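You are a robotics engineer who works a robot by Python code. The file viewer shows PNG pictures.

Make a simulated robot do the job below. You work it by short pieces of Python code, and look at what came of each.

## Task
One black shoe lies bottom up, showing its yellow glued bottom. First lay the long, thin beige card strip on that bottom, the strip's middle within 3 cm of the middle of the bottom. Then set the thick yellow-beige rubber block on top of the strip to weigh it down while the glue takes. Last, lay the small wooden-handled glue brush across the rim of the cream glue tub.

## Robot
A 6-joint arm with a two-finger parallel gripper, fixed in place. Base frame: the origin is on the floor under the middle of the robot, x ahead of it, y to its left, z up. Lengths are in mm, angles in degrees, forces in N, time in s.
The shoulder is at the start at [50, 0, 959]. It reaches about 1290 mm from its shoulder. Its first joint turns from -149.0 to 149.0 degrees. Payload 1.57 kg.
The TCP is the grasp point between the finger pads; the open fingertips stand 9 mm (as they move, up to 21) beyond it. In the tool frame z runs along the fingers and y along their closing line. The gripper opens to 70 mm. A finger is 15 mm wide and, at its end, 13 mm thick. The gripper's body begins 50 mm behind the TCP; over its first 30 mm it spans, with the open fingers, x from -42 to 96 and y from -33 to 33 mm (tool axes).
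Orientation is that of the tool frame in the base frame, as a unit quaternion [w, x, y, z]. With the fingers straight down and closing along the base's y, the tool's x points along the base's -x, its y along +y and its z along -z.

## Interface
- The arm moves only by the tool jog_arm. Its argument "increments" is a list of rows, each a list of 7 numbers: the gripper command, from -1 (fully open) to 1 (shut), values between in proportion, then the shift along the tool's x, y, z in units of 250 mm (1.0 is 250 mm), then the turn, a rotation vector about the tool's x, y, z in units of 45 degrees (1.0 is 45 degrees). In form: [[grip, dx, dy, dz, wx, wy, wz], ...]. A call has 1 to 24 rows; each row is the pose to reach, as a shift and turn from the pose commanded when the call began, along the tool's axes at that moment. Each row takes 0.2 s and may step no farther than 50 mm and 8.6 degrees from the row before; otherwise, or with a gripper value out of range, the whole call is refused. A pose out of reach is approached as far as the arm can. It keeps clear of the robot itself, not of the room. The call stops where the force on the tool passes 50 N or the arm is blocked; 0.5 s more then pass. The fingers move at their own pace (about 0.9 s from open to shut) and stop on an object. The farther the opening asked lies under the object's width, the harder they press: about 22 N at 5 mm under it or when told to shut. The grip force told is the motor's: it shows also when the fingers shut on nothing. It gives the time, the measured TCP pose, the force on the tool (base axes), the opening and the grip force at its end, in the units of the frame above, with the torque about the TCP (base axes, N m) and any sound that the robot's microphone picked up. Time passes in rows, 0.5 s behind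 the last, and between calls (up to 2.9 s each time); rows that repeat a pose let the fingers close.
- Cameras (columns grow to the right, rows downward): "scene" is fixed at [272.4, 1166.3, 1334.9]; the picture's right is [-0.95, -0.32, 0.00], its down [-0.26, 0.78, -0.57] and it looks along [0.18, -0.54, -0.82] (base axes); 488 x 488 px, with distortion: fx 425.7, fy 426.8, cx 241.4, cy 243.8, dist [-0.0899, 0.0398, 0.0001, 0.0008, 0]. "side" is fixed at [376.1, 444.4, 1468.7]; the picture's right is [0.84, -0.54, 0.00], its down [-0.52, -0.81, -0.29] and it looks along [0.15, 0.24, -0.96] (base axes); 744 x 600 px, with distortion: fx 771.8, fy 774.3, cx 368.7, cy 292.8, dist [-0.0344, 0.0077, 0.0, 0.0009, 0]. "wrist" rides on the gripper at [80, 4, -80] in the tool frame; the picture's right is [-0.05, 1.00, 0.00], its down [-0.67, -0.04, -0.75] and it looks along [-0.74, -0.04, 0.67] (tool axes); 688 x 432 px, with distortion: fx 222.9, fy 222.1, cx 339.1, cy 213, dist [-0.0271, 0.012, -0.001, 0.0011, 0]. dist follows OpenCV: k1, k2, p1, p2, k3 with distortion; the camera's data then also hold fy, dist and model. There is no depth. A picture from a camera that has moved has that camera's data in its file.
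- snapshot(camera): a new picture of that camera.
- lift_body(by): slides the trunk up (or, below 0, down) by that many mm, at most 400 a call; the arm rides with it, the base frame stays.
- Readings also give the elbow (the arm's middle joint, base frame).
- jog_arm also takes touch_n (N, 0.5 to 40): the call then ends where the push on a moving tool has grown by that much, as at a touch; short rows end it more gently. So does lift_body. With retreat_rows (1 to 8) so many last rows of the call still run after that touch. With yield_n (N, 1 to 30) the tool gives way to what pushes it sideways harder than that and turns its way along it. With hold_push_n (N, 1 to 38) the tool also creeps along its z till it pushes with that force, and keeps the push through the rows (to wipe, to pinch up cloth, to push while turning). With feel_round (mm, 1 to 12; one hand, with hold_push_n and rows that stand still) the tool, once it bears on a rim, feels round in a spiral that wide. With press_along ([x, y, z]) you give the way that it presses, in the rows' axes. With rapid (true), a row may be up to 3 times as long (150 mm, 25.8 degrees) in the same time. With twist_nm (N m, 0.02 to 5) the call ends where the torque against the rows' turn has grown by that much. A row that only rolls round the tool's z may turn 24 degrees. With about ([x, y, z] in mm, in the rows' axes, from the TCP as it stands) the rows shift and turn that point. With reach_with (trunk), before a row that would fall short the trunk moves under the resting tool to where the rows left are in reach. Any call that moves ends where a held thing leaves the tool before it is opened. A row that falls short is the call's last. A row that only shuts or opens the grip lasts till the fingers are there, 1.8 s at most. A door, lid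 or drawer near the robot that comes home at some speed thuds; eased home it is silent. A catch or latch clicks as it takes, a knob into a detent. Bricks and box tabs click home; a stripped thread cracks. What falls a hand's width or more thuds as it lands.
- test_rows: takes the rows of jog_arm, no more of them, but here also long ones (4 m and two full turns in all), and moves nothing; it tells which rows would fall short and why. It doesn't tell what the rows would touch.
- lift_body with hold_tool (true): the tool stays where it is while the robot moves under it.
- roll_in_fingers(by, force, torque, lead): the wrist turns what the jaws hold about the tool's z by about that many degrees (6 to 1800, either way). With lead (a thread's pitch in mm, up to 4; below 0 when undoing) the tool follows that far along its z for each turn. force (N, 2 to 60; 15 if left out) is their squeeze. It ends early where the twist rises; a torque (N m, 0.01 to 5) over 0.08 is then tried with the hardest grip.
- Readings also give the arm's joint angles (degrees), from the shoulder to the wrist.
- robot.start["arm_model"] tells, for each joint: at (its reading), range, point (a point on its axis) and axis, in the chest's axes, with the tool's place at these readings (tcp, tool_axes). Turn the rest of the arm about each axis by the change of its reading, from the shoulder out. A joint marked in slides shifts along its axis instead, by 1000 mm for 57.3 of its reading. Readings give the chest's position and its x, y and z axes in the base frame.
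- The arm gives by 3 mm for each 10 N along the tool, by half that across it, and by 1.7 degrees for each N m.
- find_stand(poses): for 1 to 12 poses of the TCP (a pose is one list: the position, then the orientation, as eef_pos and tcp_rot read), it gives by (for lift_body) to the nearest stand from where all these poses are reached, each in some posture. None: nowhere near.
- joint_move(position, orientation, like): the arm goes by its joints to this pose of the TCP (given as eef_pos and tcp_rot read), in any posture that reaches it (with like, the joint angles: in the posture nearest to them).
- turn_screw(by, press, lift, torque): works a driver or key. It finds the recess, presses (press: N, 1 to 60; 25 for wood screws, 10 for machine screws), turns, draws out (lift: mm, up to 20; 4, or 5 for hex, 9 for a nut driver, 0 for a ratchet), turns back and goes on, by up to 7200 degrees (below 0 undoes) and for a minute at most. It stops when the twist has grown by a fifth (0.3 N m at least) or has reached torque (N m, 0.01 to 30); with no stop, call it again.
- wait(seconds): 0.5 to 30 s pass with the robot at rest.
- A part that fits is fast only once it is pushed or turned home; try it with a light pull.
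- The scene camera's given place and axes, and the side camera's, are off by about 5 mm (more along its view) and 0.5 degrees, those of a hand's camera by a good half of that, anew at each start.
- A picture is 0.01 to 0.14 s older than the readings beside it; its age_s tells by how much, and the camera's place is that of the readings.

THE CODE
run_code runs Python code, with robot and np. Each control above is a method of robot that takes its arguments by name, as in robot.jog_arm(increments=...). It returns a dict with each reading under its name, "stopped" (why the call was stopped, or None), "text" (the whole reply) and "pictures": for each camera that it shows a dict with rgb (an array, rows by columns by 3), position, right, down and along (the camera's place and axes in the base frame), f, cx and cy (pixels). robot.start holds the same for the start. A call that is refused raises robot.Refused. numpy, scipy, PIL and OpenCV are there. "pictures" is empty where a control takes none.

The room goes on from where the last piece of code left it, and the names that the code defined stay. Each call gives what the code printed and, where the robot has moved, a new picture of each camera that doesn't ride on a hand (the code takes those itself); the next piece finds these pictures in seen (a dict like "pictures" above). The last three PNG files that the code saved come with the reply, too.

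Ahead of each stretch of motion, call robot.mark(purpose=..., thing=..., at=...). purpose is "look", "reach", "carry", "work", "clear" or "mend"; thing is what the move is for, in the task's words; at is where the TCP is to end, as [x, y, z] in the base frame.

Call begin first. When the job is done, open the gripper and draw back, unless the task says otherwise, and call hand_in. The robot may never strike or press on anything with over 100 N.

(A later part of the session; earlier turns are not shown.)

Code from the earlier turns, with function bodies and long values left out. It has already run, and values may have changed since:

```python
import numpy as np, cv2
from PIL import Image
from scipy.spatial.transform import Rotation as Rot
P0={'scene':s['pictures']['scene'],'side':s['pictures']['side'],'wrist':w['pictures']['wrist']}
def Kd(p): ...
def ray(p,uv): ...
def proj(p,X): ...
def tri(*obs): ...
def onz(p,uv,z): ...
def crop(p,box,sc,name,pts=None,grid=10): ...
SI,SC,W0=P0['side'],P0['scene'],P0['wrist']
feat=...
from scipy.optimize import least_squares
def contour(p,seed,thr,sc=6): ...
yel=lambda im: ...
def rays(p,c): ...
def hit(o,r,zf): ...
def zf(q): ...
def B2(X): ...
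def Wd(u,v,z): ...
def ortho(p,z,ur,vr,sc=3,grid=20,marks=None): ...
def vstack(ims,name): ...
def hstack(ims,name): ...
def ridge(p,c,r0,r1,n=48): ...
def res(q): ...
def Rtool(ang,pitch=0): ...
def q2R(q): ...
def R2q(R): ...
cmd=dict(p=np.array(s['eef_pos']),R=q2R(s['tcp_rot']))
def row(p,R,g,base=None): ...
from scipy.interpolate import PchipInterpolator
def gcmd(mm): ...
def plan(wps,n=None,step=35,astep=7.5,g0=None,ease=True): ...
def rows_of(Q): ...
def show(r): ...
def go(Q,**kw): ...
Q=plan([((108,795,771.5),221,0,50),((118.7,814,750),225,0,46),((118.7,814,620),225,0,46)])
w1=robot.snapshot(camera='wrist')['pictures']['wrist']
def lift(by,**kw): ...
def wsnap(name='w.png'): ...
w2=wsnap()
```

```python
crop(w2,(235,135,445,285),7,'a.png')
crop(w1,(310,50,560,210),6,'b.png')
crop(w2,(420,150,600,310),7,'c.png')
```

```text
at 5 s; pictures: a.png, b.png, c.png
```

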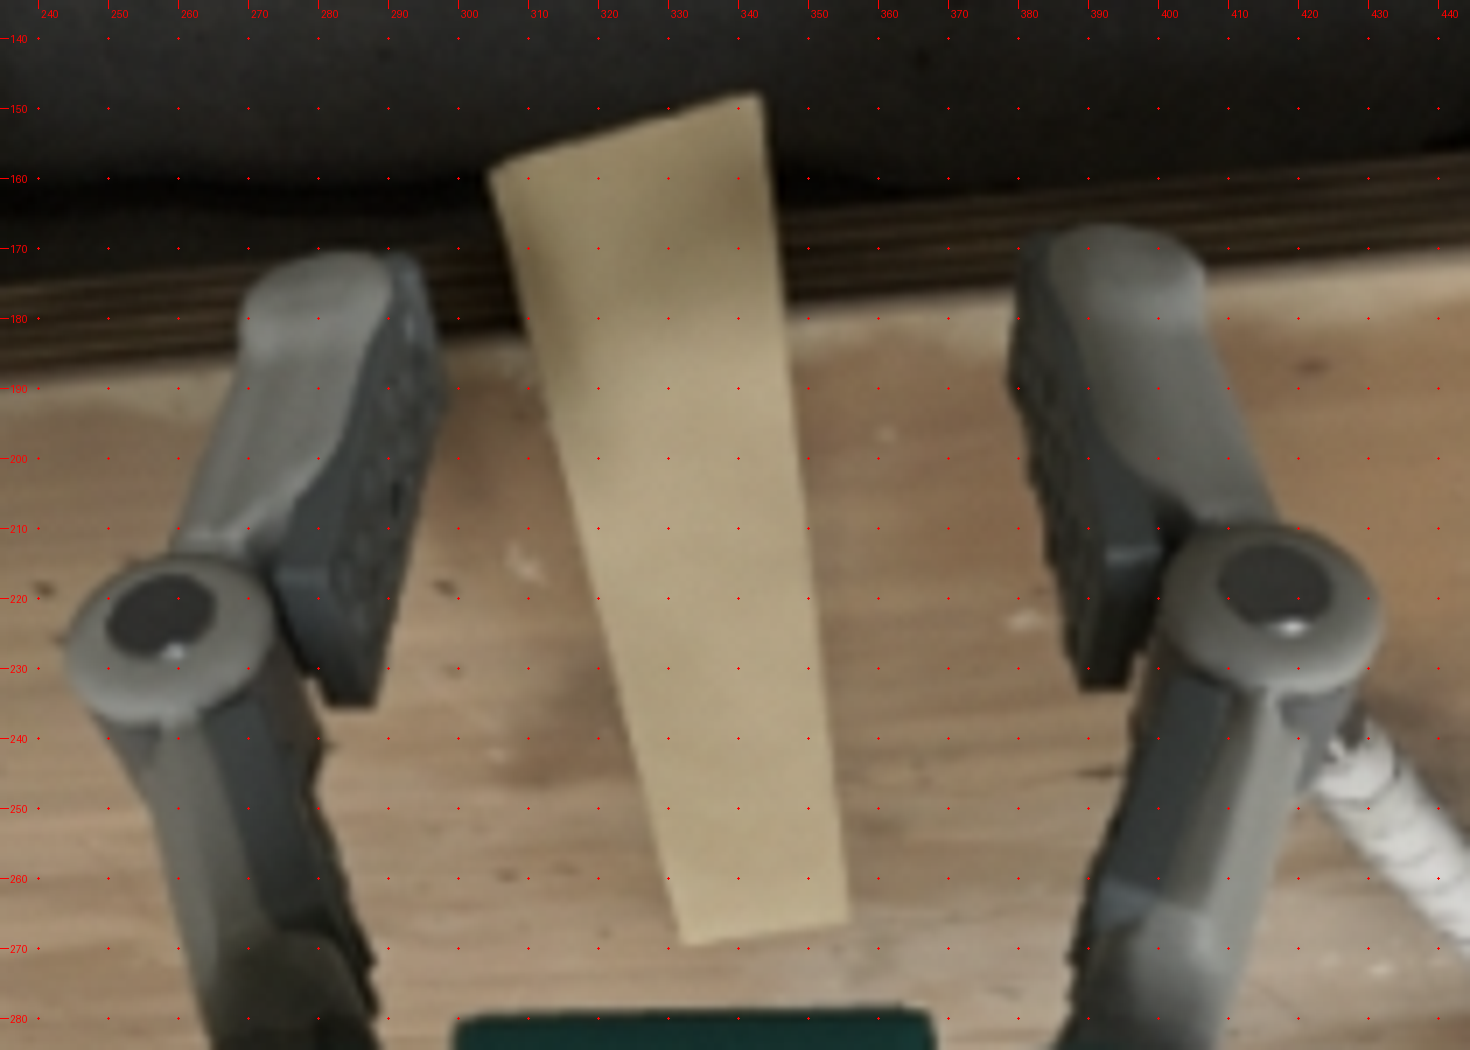

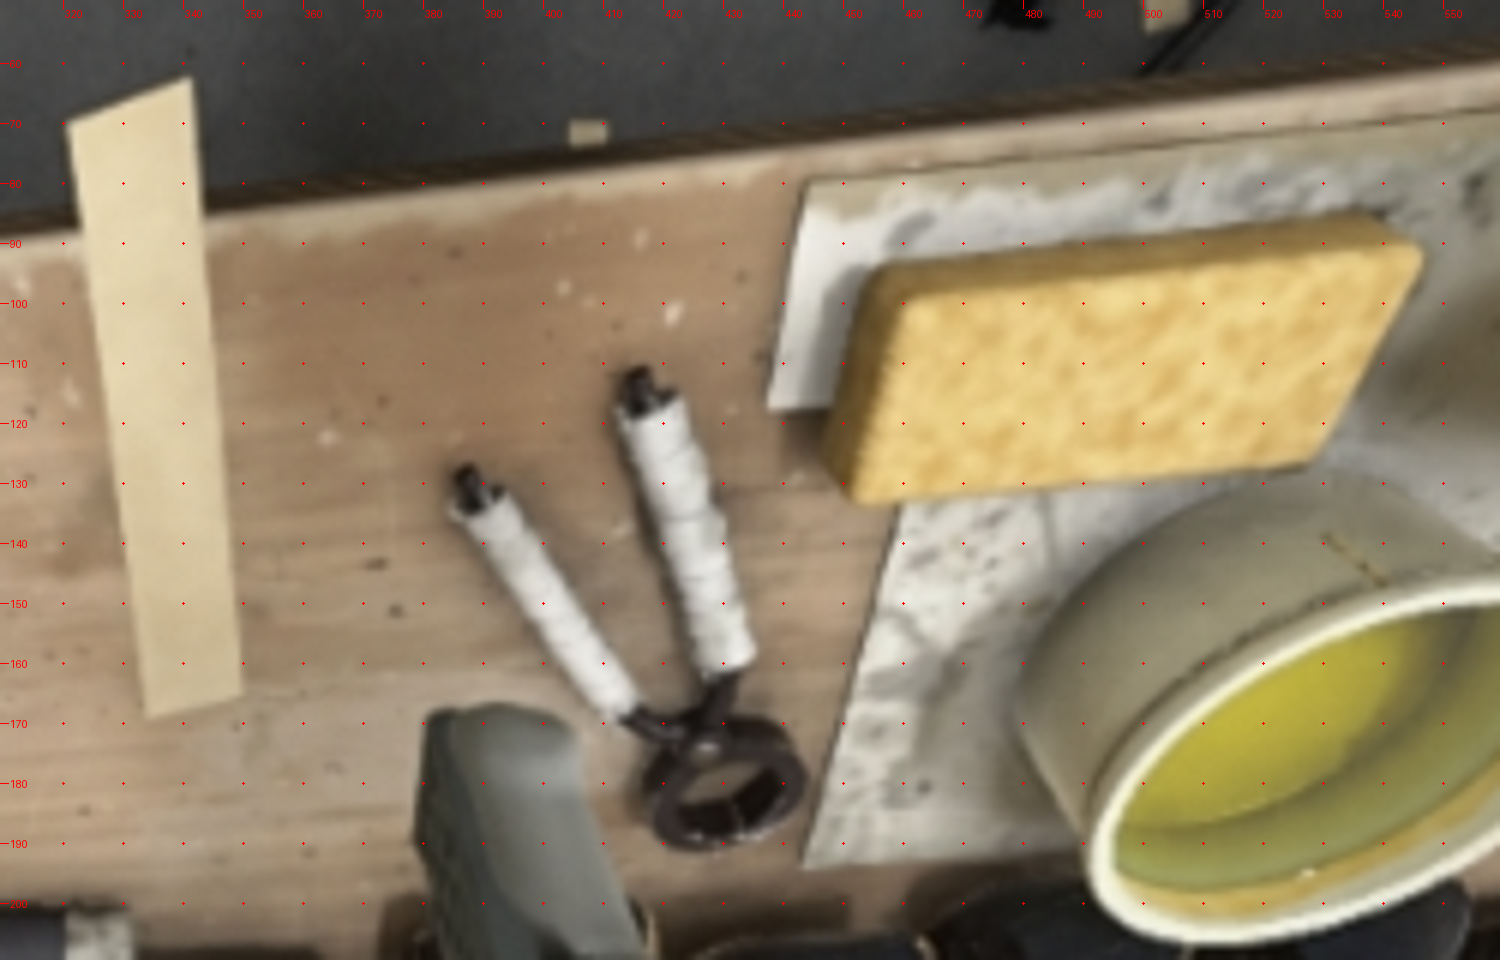

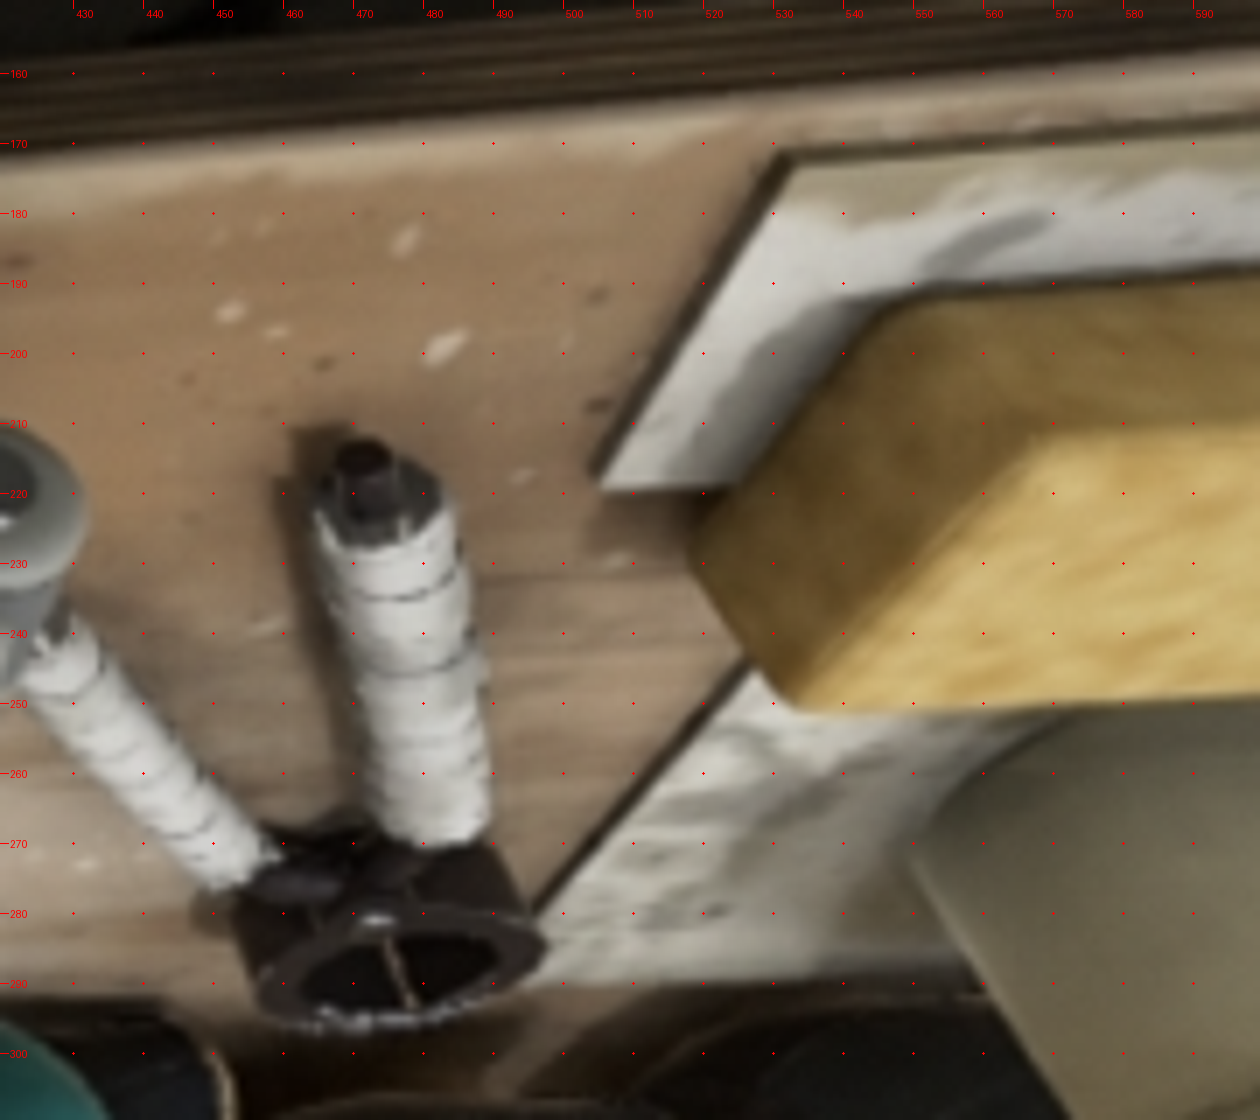

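```python
P0['w1']=w1;P0['w2']=w2
add={'stripNL':dict(w1=(341.4,62.0),w2=(343.2,147.6)),'stripNR':dict(w1=(320.4,69.8),w2=(304.0,158.6)),
'stripFL':dict(w1=(350,165.2),w2=(355.8,266.3)),'stripFR':dict(w1=(333.8,169.3),w2=(332,269.6)),
'sheetA':dict(w1=(444,79.8),w2=(532.5,173)),'sheetB':dict(w1=(437.3,117.8),w2=(504.8,219.8)),'sheetC':dict(w1=(443.2,194.5)),
'spot1':dict(w1=(421.6,101.6),w2=(483.2,199.2)),'spot2':dict(w1=(364,122.3),w2=(380.7,223.1))}
for k in add:feat[k].update(add[k])
feat['spot3']=dict(side=(467,316.8),w1=(403.5,97.3),w2=(452.4,194),wrist=(432.8,151.3))
feat['spot4']=dict(side=(453,320.8),w1=(416.3,89.2),w2=(477.3,184),wrist=(438.8,141.5))
feat['spot5']=dict(side=(510,273),w1=(372.2,143.3),w2=(391,244.8),scene=(146.4,213.7))
feat['spot6']=dict(side=(562,326),w1=(321.5,115.3),w2=(309.5,215.2))
feat['ferA']=dict(side=(204.5,176),scene=(203.5,366));feat['hF']=dict(side=(113.5,166.8),scene=(236.8,423));feat['dk']=dict(side=(244.5,151),scene=(172.5,328.8));feat['dk2']=dict(side=(219.3,138.8),scene=(171.8,360.3));feat['dk3']=dict(side=(140.8,159.6),scene=(220,414.4))
feat['dot']=dict(side=(292.8,246.5),scene=(213.2,266.6))
F={k:v for k,v in feat.items() if k not in('plier1','plier2','blkFR')}
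def adj(p,d):
    R=np.array([p['right'],p['down'],p['along']]).T
    R=Rot.from_matrix(R).as_matrix()
    R2=R@Rot.from_rotvec(d[3:],degrees=True).as_matrix()
    q=dict(p);q['position']=np.array(p['position'])+R@d[:3];q['right'],q['down'],q['along']=R2.T;return q
grp=lambda c:0 if c=='scene' else 1 if c=='side' else 2
def BA(F):
    names=list(F);X0=np.array([tri(*[(P0[c],uv) for c,uv in F[k].items()])[0] for k in names])
    sig=np.r_[[4,4,7,.4,.4,.4]*2,[2,2,3,.25,.25,.25]]
    def res(q):
        D=q[:18].reshape(3,6);X=q[18:].reshape(-1,3);C={c:adj(P0[c],D[grp(c)]) for c in P0};o=[q[:18]/sig]
        for k,x in zip(names,X):
            for c,uv in F[k].items():o.append((proj(C[c],x)[0]-uv)/.4)
        return np.concatenate(o)
    r=least_squares(res,np.r_[np.zeros(18),X0.ravel()],loss='soft_l1')
    print('rms px',np.sqrt(np.mean(r.fun[18:]**2))*.4);print(r.x[:18].reshape(3,6).round(2))
    cov=np.linalg.inv(r.jac.T@r.jac);sd=np.sqrt(np.diag(cov))[18:].reshape(-1,3)
    for k,x,e in zip(names,r.x[18:].reshape(-1,3),sd):print(k,B2(x).round(1),e.round(1))
    return r.x[:18].reshape(3,6),dict(zip(names,r.x[18:].reshape(-1,3)))
D,XP=BA(F)
Cw=adj(w2,D[2])
print('edge',[B2(onz(Cw,x,520)).round(1) for x in[(240,188.6),(303,183),(360,178),(440,170.5),(560,159.7)]])
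# fingers in the tool frame
Tp,TR=cmd['p'],cmd['R']
def toolray(p,uv,Tp=Tp,TR=TR):
    o,v=ray(p,uv);return TR.inv().apply(o-Tp),TR.inv().apply(v)
for cam in(w2,Cw):
  print('cam',toolray(cam,(300,200))[0].round(1))
  for nm,a,b in[('pad tip near',(293.8,171.5),(380.5,168.5)),('pad tip far',(298.5,191),(378.3,188.5)),('pad root near',(281.5,215.5),(392.8,213)),('pad root far',(288,236),(389,233)),('pin',(257.5,222.5),(416.7,218.3))]:
    (o,v1),(o,v2)=toolray(cam,a),toolray(cam,b)
    wid=46.2
    # equal x for both, distance = opening
    k=wid/(v2[1]/v2[0]-v1[1]/v1[0]);print(nm,(o+v1/v1[0]*k).round(1),(o+v2/v2[0]*k).round(1),' at x=7.5:',(o+v1/v1[0]*(7.5-o[0])).round(1),(o+v2/v2[0]*(7.5-o[0])).round(1))
```

```text
rms px 0.862007508320652
[[ 0.51 -0.03  4.85 -0.01 -0.2   0.69]
 [ 3.55 -1.22  0.08 -0.03 -0.03  0.47]
 [-1.21  0.27  0.05  0.08 -0.01 -0.16]]
stripNL [106.8 799.  520.4] [1.  0.9 2.4]
stripNR [134.7 804.7 520.1] [1.1 1.  2.4]
stripFL [107.9 959.9 519.7] [1.  1.3 2.3]
stripFR [137.5 965.7 519.5] [1.1 1.4 2.4]
sheetA [-27.6 834.6 520.9] [0.6 0.7 2.3]
sheetB [-29.2 886.3 522.4] [0.7 0.9 2.3]
sheetC [ -75.  1049.1  524. ] [1.1 1.3 2.6]
spot1 [ -3.4 861.1 518.5] [0.7 0.8 2.3]
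spot2 [ 80.3 883.1 518.4] [0.9 1.1 2.3]
spot3 [ 23.5 852.5 518.2] [0.7 0.9 2.3]
spot4 [  6.9 843.6 518.1] [0.7 0.8 2.3]
spot5 [ 68.1 922.9 516.2] [1.1 1.4 2.6]
spot6 [143.7 865.3 517.8] [1.2 1.2 2.4]
ferA [-352.2  967.2  531.6] [1.5 1.7 3.5]
hF [-475.7  955.8  531.7] [1.9 2.2 4.2]
dk [-290.2  983.7  597.6] [1.4 1.4 3. ]
dk2 [-334.7 1007.1  569.3] [1.6 1.7 3.3]
dk3 [-446.3  976.5  523.5] [1.8 2.1 4.1]
dot [-200.6  870.5  604.1] [1.  1.  2.7]
edge [array([190.4, 826. , 520. ]), array([140.2, 826. , 520. ]), array([ 97.1, 826.1, 520. ]), array([ 39.6, 825.6, 520. ]), array([-41.4, 825.3, 520. ])]
cam [ 80.1   4.  -79.5]
pad tip near [  7.4 -24.1  16.8] [ 7.4 22.1 16.3]  at x=7.5: [  7.5 -24.   16.7] [ 7.5 22.1 16.3]
pad tip far [ -6.6 -24.1  16.7] [-6.6 22.1 16.2]  at x=7.5: [  7.5 -19.6   1. ] [ 7.5 19.1  0.7]
pad root near [ 11.2 -23.7 -18. ] [ 11.2  22.5 -18.7]  at x=7.5: [  7.5 -25.2 -14.7] [  7.5  23.5 -15.4]
pad root far [ -2.  -23.8 -19. ] [ -2.   22.4 -19. ]  at x=7.5: [  7.5 -20.6 -26. ] [  7.5  20.3 -26. ]
pin [ 30.9 -22.6 -38. ] [ 30.9  23.6 -38.3]  at x=7.5: [  7.5 -35.2 -18.3] [  7.5  32.9 -18.8]
cam [ 80.    2.8 -79.7]
pad tip near [  7.4 -25.4  16.7] [ 7.4 20.8 16.4]  at x=7.5: [  7.5 -25.3  16.5] [ 7.5 20.8 16.2]
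pad tip far [ -6.7 -25.4  16.5] [-6.7 20.8 16.3]  at x=7.5: [  7.5 -20.8   0.8] [ 7.5 17.9  0.6]
pad root near [ 11.2 -24.9 -18.2] [ 11.2  21.3 -18.7]  at x=7.5: [  7.5 -26.4 -14.9] [  7.5  22.2 -15.4]
pad root far [ -2.1 -25.  -19.2] [ -2.1  21.2 -19. ]  at x=7.5: [  7.5 -21.7 -26.2] [  7.5  19.1 -26.1]
pin [ 30.8 -23.8 -38.2] [ 30.8  22.4 -38.3]  at x=7.5: [  7.5 -36.3 -18.6] [  7.5  31.7 -18.8]
at 5 s; pictures: none, as the robot has not moved
```

```python
for k in('dk','dk2','spot5'):F.pop(k)
T2=(Tp.copy(),TR)
def BA(F,verbose=True):
    names=list(F);X0=np.array([tri(*[(P0[c],uv) for c,uv in F[k].items()])[0] for k in names])
    sig=np.r_[[4,4,7,.4,.4,.5]*2,[2,2,3,.25,.25,.25]]
    fin=[((293.8,171.5),(380.5,168.5)),((298.5,191),(378.3,188.5))]
    def res(q):
        D=q[:18].reshape(3,6);zt,hw=q[18:20];X=q[20:].reshape(-1,3);C={c:adj(P0[c],D[grp(c)]) for c in P0};o=[q[:18]/sig,[(zt-16.3)/1.,(hw-7.2)/.4]]
        for k,x in zip(names,X):
            for c,uv in F[k].items():o.append((proj(C[c],x)[0]-uv)/.4)
        for sx,(a,b) in zip((1,-1),fin):
            for sy,uv in((-1,a),(1,b)):o.append((proj(C['w2'],T2[0]+T2[1].apply([sx*hw,sy*23.1,zt]))[0]-uv)/.8)
        return np.concatenate(o)
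    r=least_squares(res,np.r_[np.zeros(18),16.3,7.2,X0.ravel()],loss='soft_l1')
    print('rms px',np.sqrt(np.mean(r.fun[20:]**2))*.4,r.x[18:20]);print(r.x[:18].reshape(3,6).round(2))
    for k,x in zip(names,r.x[20:].reshape(-1,3)):print(k,B2(x).round(1))
    return r.x[:18].reshape(3,6),dict(zip(names,r.x[20:].reshape(-1,3)))
D,XP=BA(F)
Cw=adj(w2,D[2])
print('edge',[B2(onz(Cw,x,519)).round(1) for x in[(240,188.6),(303,183),(360,178),(440,170.5),(560,159.7)]])
print(robot.test_rows(increments=[row(cmd['p']+Wd(11,15,0),Rtool(224.5),gcmd(40))])['text'])
```

```text
rms px 0.20544760655523922 [16.32440837  7.08206441]
[[-1.88 -1.05  2.1  -0.13 -0.02  0.63]
 [ 1.51 -0.52  4.05  0.    0.03  0.36]
 [ 1.04  0.79  0.61  0.22 -0.05 -0.26]]
stripNL [104.8 799.1 521.2]
stripNR [132.6 804.8 520.8]
stripFL [105.9 959.8 519.6]
stripFR [135.4 965.6 519.3]
sheetA [-28.9 834.5 521.2]
sheetB [-30.7 886.1 522.5]
sheetC [ -76.4 1048.8  523.3]
spot1 [ -4.9 861.1 518.7]
spot2 [ 78.4 883.1 518.5]
spot3 [ 21.9 852.4 518.5]
spot4 [  5.4 843.5 518.5]
spot6 [141.6 865.3 518.1]
ferA [-353.2  967.1  529.1]
hF [-477.   955.9  527.9]
dk3 [-447.5  976.6  519.9]
dot [-201.4  870.3  603. ]
edge [array([189. , 827.4, 519. ]), array([138.4, 827.4, 519. ]), array([ 95.1, 827.4, 519. ]), array([ 37.3, 826.7, 519. ]), array([-44. , 826.3, 519. ])]
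every row is in reach
at 5 s; pictures: scene, side
```

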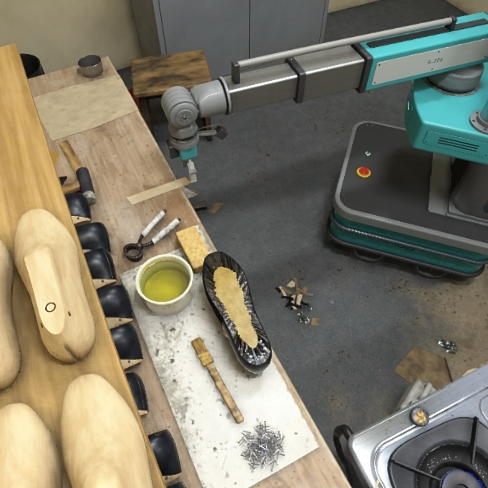

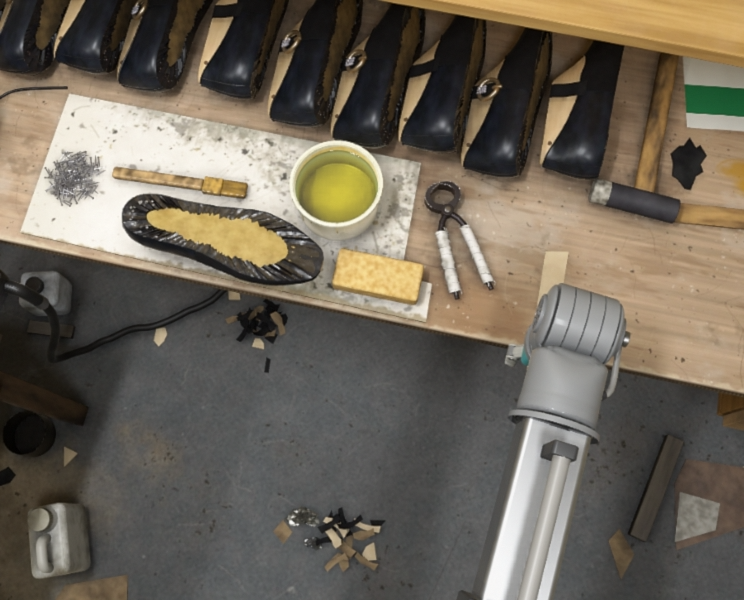

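```python
def level(wps,**kw):
    z=cmd['p'][2]
    return plan([((u,v,z),a,0,g) for (u,v),a,g in wps],**kw)
def lrows(Q):
    # level rows: no shift along the vertical tool axis, roll only
    x=cmd['R'].apply([1,0,0]);a0=np.degrees(np.arctan2(x[1],x[0]))%360
    R0=Rtool(a0);out=[]
    for q in Q:
        d=R0.inv().apply(Wd(*q[:3])-cmd['p'])/250
        out.append([gcmd(q[5]),float(d[0]),float(d[1]),0.,0.,0.,float(-((q[3]-a0+180)%360-180)/45)])
    return out
def lgo(Q,**kw):
    rows=lrows(Q);t=robot.test_rows(increments=rows)['text']
    if 'every row' not in t: print('NOT MOVED',t);return None
    r=robot.jog_arm(increments=rows,**kw);cmd['g']=Q[-1][5]
    cmd['p']=np.array(r['eef_pos']);cmd['R']=q2R(r['tcp_rot'])
    x=cmd['R'].apply([1,0,0])
    print(r['text']);print('uvz',B2(r['eef_pos']).round(1),'ang',round(np.degrees(np.arctan2(x[1],x[0]))%360,1));return r
robot.mark(purpose='reach',thing='beige card strip',at=list(map(float,Wd(118.9,815.5,533))))
Q=level([((118.9,815.5),224.3,40)],n=3);Q[:,5]=40
r=lgo(Q)
if r and np.linalg.norm(B2(cmd['p'])[:2]-[118.9,815.5])<2:
    r=lift(533-cmd['p'][2],touch_n=4)
w3=wsnap();crop(w3,(235,120,445,285),7,'a.png')
```

```text
clock: 5.7
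eef_pos: [660.2, 492.8, 570.9]
tcp_rot: [-0.002, -0.375, 0.927, 0.002]
contact_force: [-0.2, 0.1, -0.3]
wrist_torque: [0.0, 0.03, -0.02]
opening: 39.8
gripper_force: 0.0
joint angles: [-38.8, 0.0, 8.7, 8.7, 0.2, -90.1, -5.3]
elbow: [583.0, 426.4, 760.3]
joints allow a turn about the tool's z of: [170.0, -160.0]
trunk travel left (down, up): [-252.0, 718.0]
chest position: [0.5, 1.0, 757.6]
chest axes: [[1.0, 0.0003, -0.0001], [-0.0003, 1.0, -0.0001], [0.0001, 0.0001, 1.0]]
uvz [118.4 815.3 570.9] ang 224.1
clock: 8.5
eef_pos: [660.2, 492.6, 533.4]
tcp_rot: [-0.002, -0.375, 0.927, 0.002]
contact_force: [-0.1, -0.1, 0.4]
wrist_torque: [-0.01, 0.0, -0.02]
opening: 39.8
gripper_force: 0.0
joint angles: [-38.8, 0.0, 8.7, 8.7, 0.2, -90.1, -5.3]
elbow: [583.0, 428.3, 719.2]
trunk travel left (down, up): [-214.0, 756.0]
chest position: [0.3, -0.7, 719.0]
chest axes: [[1.0, 0.0003, -0.0001], [-0.0003, 1.0, 0.0], [0.0001, 0.0, 1.0]]
uvz [118.5 815.2 533.4]
at 9 s; pictures: scene, side, w.png, a.png
```

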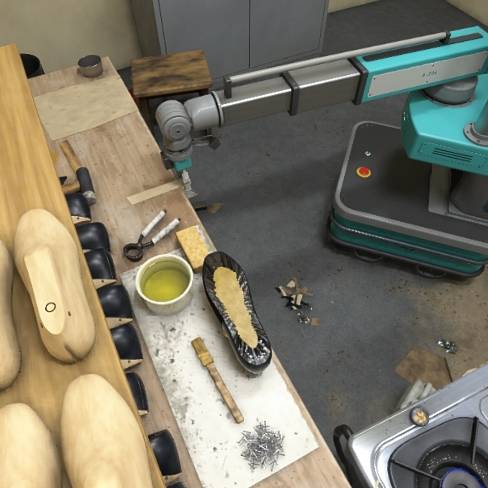

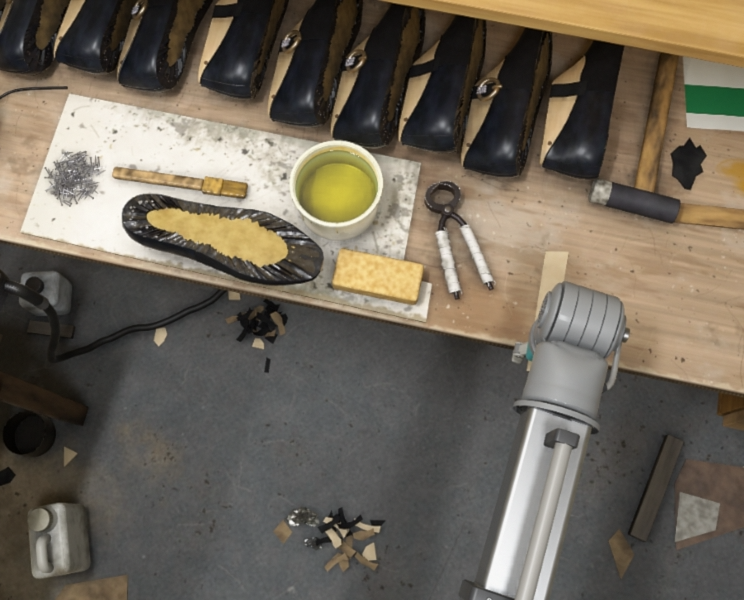

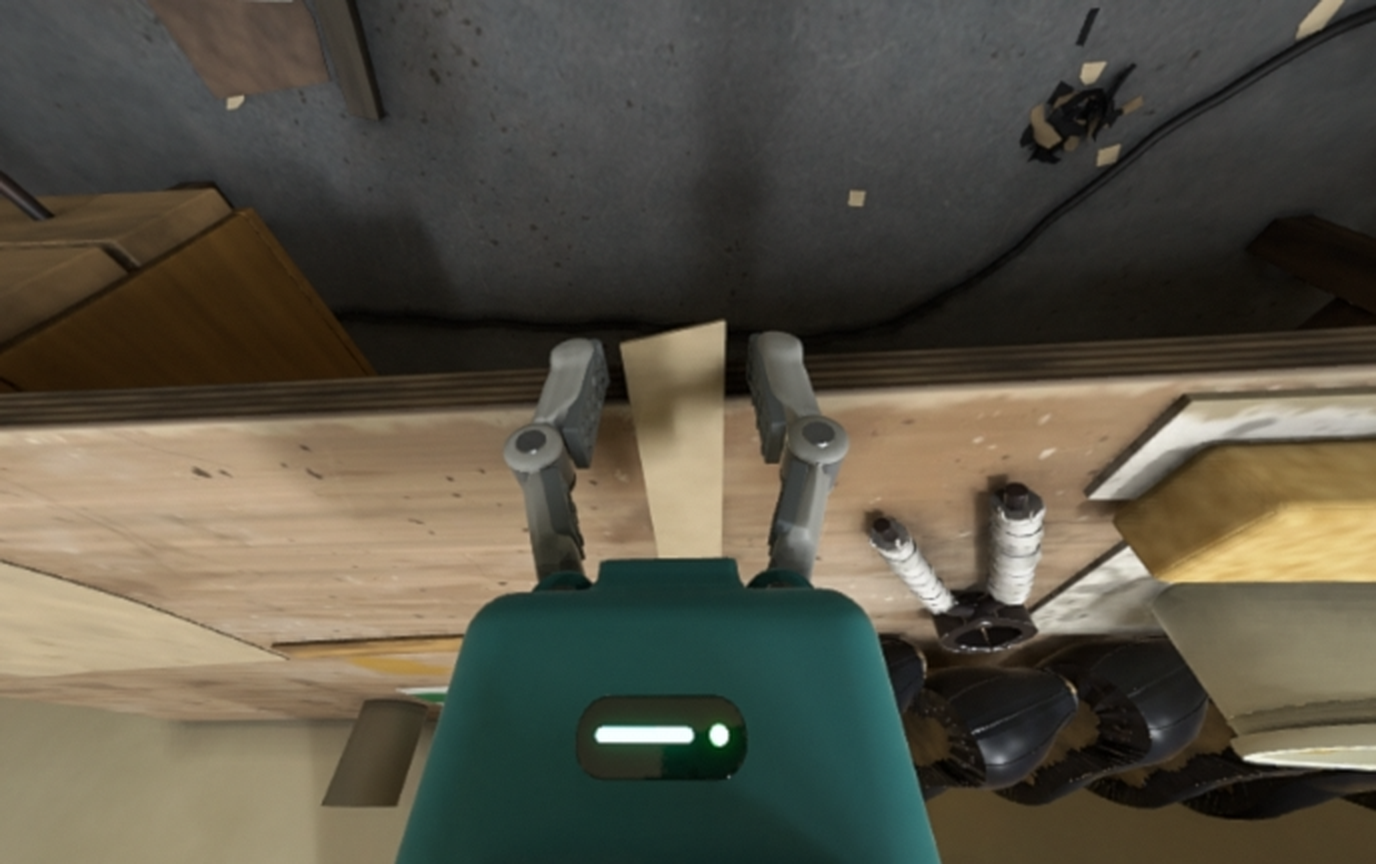

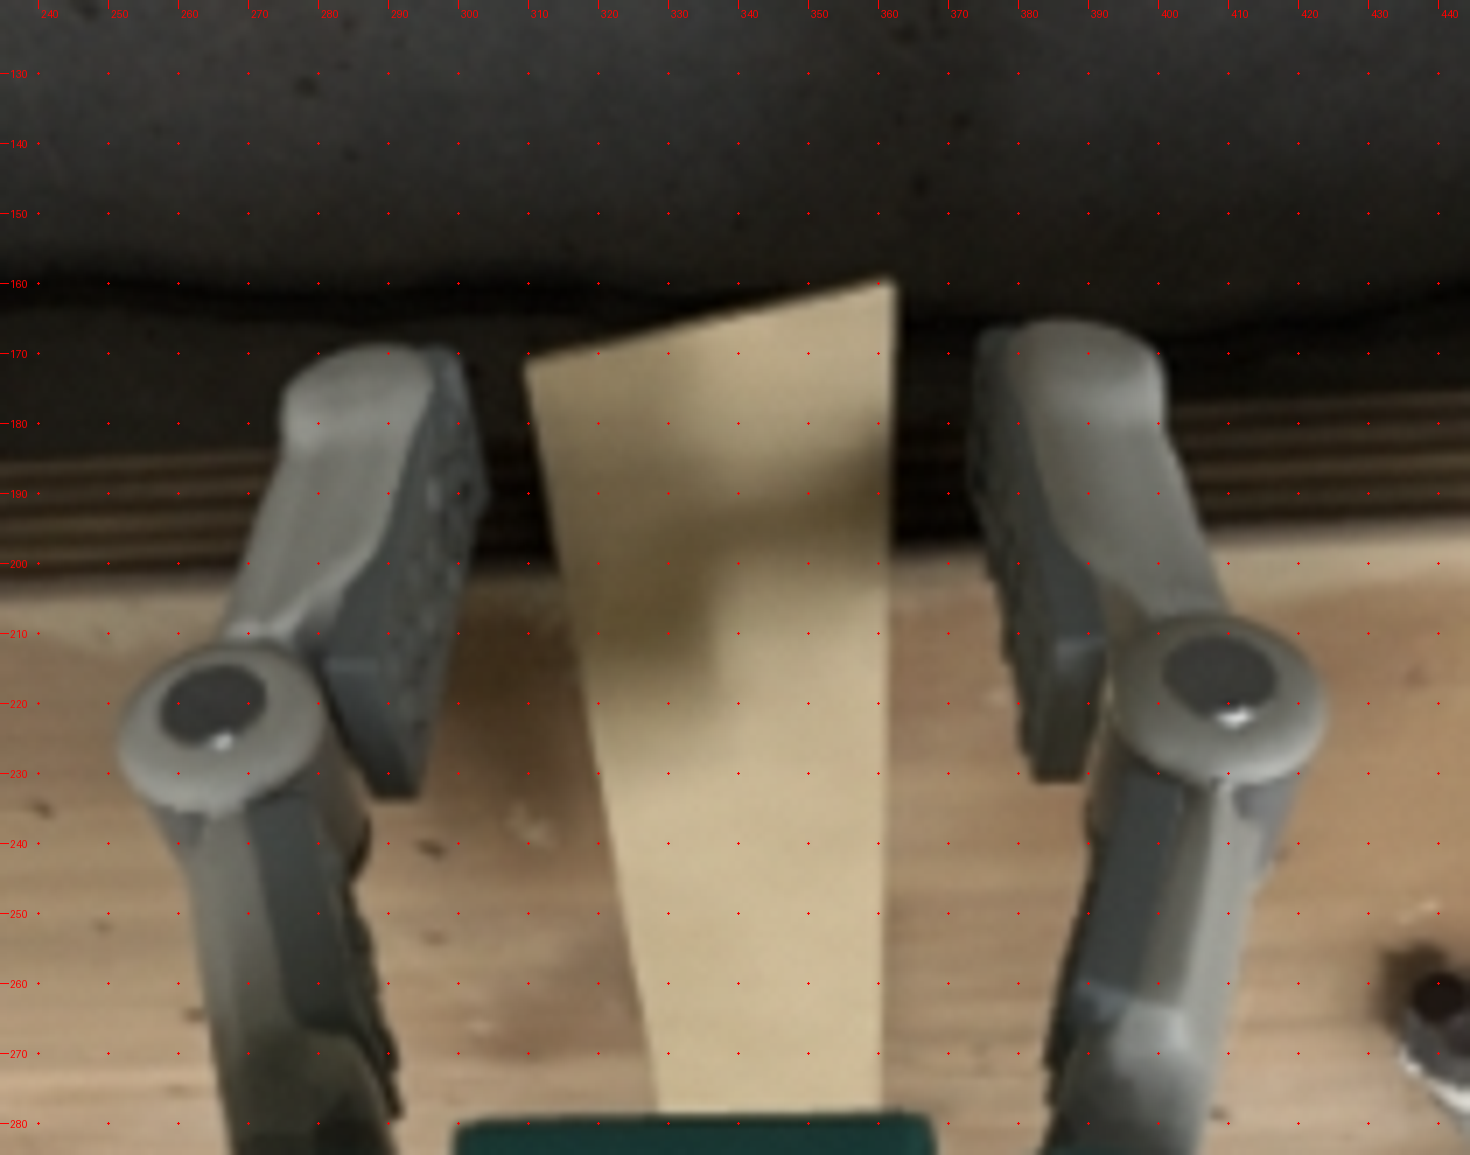

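```python
C3=adj(w3,D[2]);C2=adj(w2,D[2]);C1=adj(w1,D[2]);C0=adj(W0,D[2]);CSI=adj(SI,D[1]);CSC=adj(SC,D[0])
ok=True
for k,uv in(('stripNL',(362.5,159)),('stripNR',(309.3,171))):
    X,e=tri((C3,uv),(C2,F[k]['w2']),(C1,F[k]['w1']),(C0,F[k]['wrist']));tl=cmd['R'].inv().apply(X-cmd['p']);print(k,B2(X).round(1),e,'tool',tl.round(1),proj(C3,XP[k]).round(1))
    ok&=tl[2]<15
if ok:
    r=robot.jog_arm(increments=[[gcmd(24.5),0,0,0,0,0,0]]*2);cmd['g']=24.5;print(r['text'])
    w4=wsnap();crop(w4,(235,120,445,285),7,'a.png')
```

```text
stripNL [104.9 799.6 520.2] [0.4, 0.2, 0.2, 0.3] tool [15.8 13.2 13.3] [[363.5 158.8]]
stripNR [132.5 804.1 521.8] [0.6, 0.5, 0.5, 0.9] tool [ 10.8 -14.2  11.5] [[308.3 171. ]]
clock: 9.5
eef_pos: [659.7, 492.5, 533.5]
tcp_rot: [-0.001, -0.38, 0.925, 0.002]
contact_force: [-0.1, 0.6, 1.0]
mean force: [-0.09, -0.03, 0.26]
wrist_torque: [0.0, 0.04, 0.0]
opening: 27.4
gripper_force: 10.0
joint angles: [-38.9, 0.0, 8.7, 8.7, 0.2, -90.1, -5.8]
elbow: [580.9, 426.4, 719.6]
joints allow a turn about the tool's z of: [170.0, -160.0]
trunk travel left (down, up): [-214.0, 756.0]
chest position: [0.3, -0.7, 719.1]
chest axes: [[1.0, 0.0002, -0.0001], [-0.0002, 1.0, 0.0], [0.0001, 0.0, 1.0]]
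at 10 s; pictures: scene, side, w.png, a.png
```

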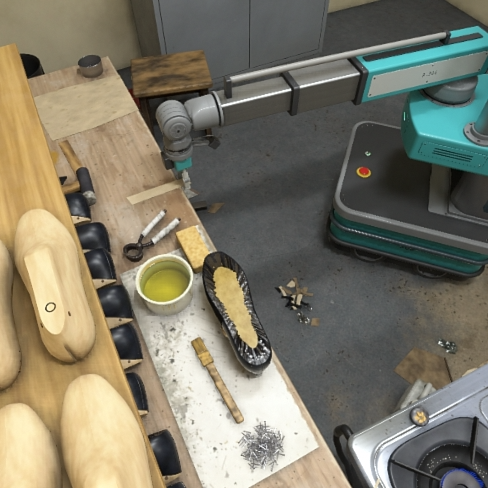

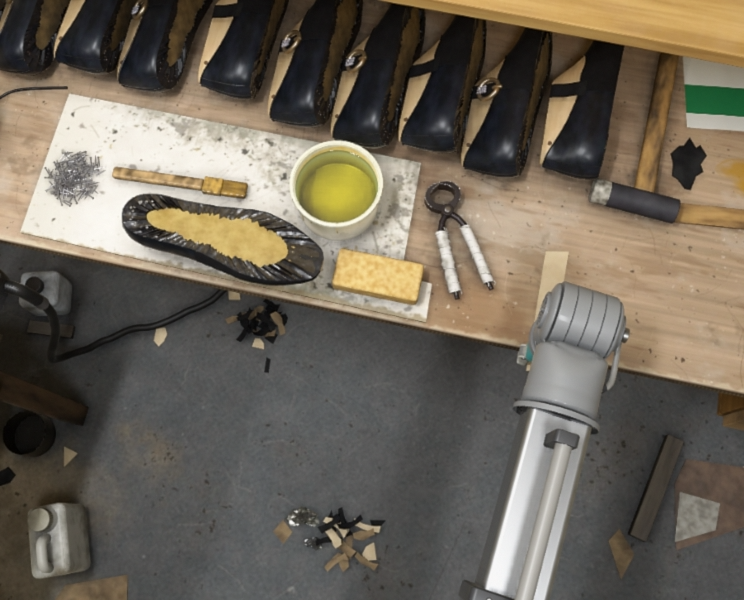

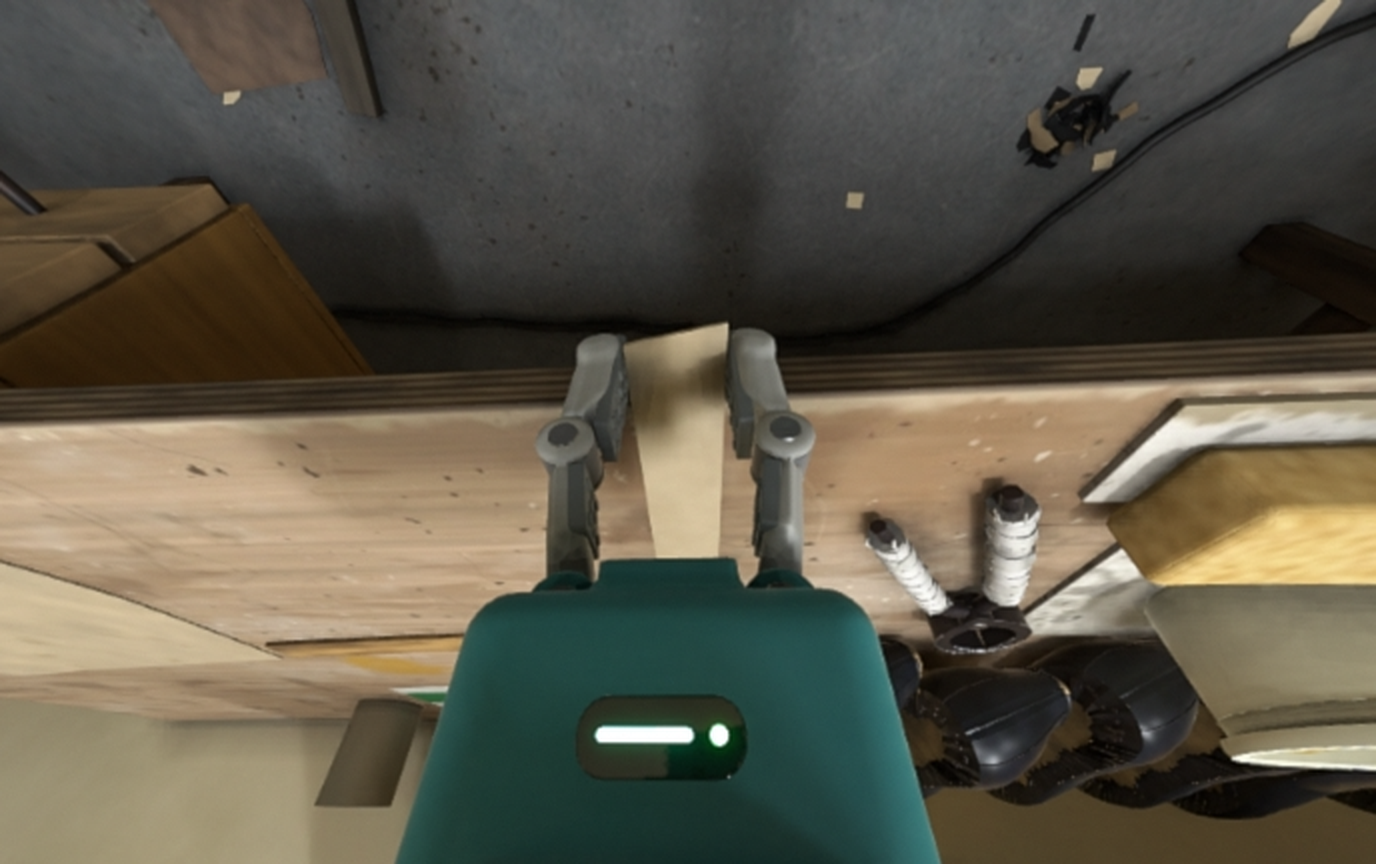

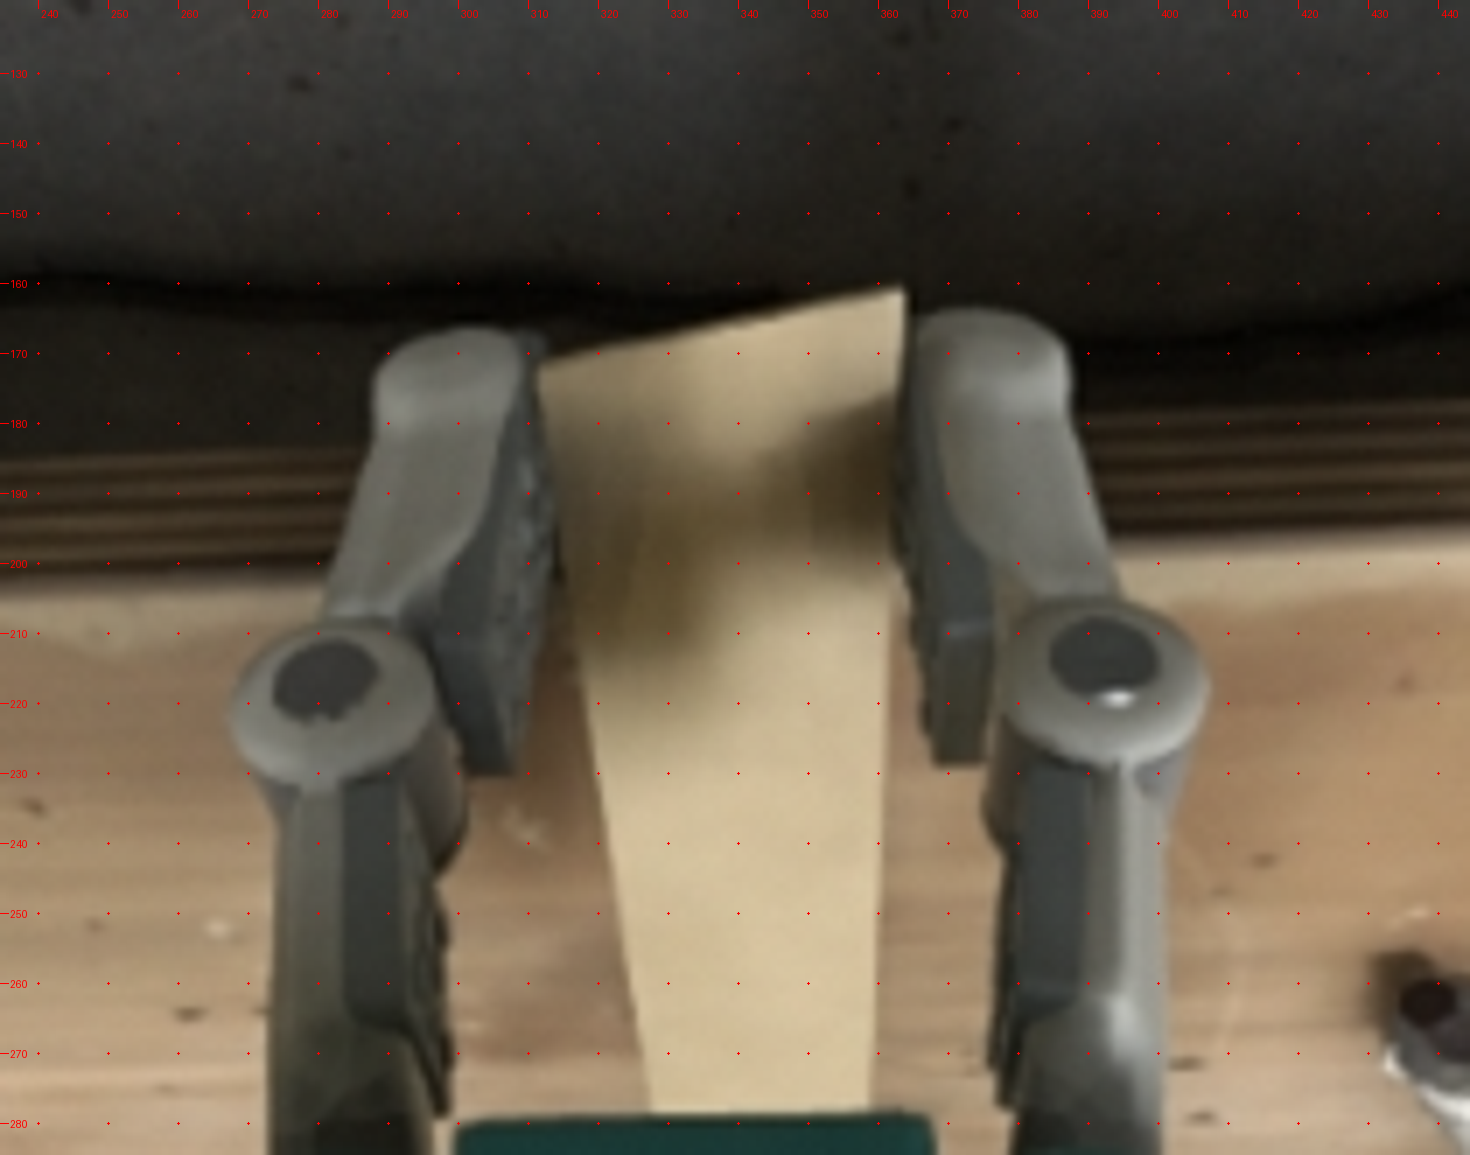

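```python
robot.mark(purpose='carry',thing='beige card strip',at=list(map(float,Wd(-228,861,624))))
r=lift(30)
w5=wsnap();crop(w5,(235,120,445,285),7,'a.png')
sc=robot.snapshot(camera='scene')['pictures']['scene'];crop(sc,(110,130,230,230),10,'b.png')
```

```text
clock: 10.5
eef_pos: [660.8, 492.6, 563.8]
tcp_rot: [-0.001, -0.38, 0.925, 0.002]
contact_force: [0.5, -0.2, -0.2]
wrist_torque: [0.03, 0.01, 0.0]
opening: 27.4
gripper_force: 10.2
joint angles: [-38.9, 0.0, 8.7, 8.7, 0.2, -90.1, -5.8]
elbow: [584.0, 428.5, 750.2]
trunk travel left (down, up): [-244.0, 726.0]
chest position: [0.7, -0.2, 750.0]
chest axes: [[1.0, 0.0002, -0.0001], [-0.0002, 1.0, -0.0001], [0.0001, 0.0001, 1.0]]
uvz [118.9 815.6 563.8]
at 11 s; pictures: scene, side, w.png, a.png, b.png
```

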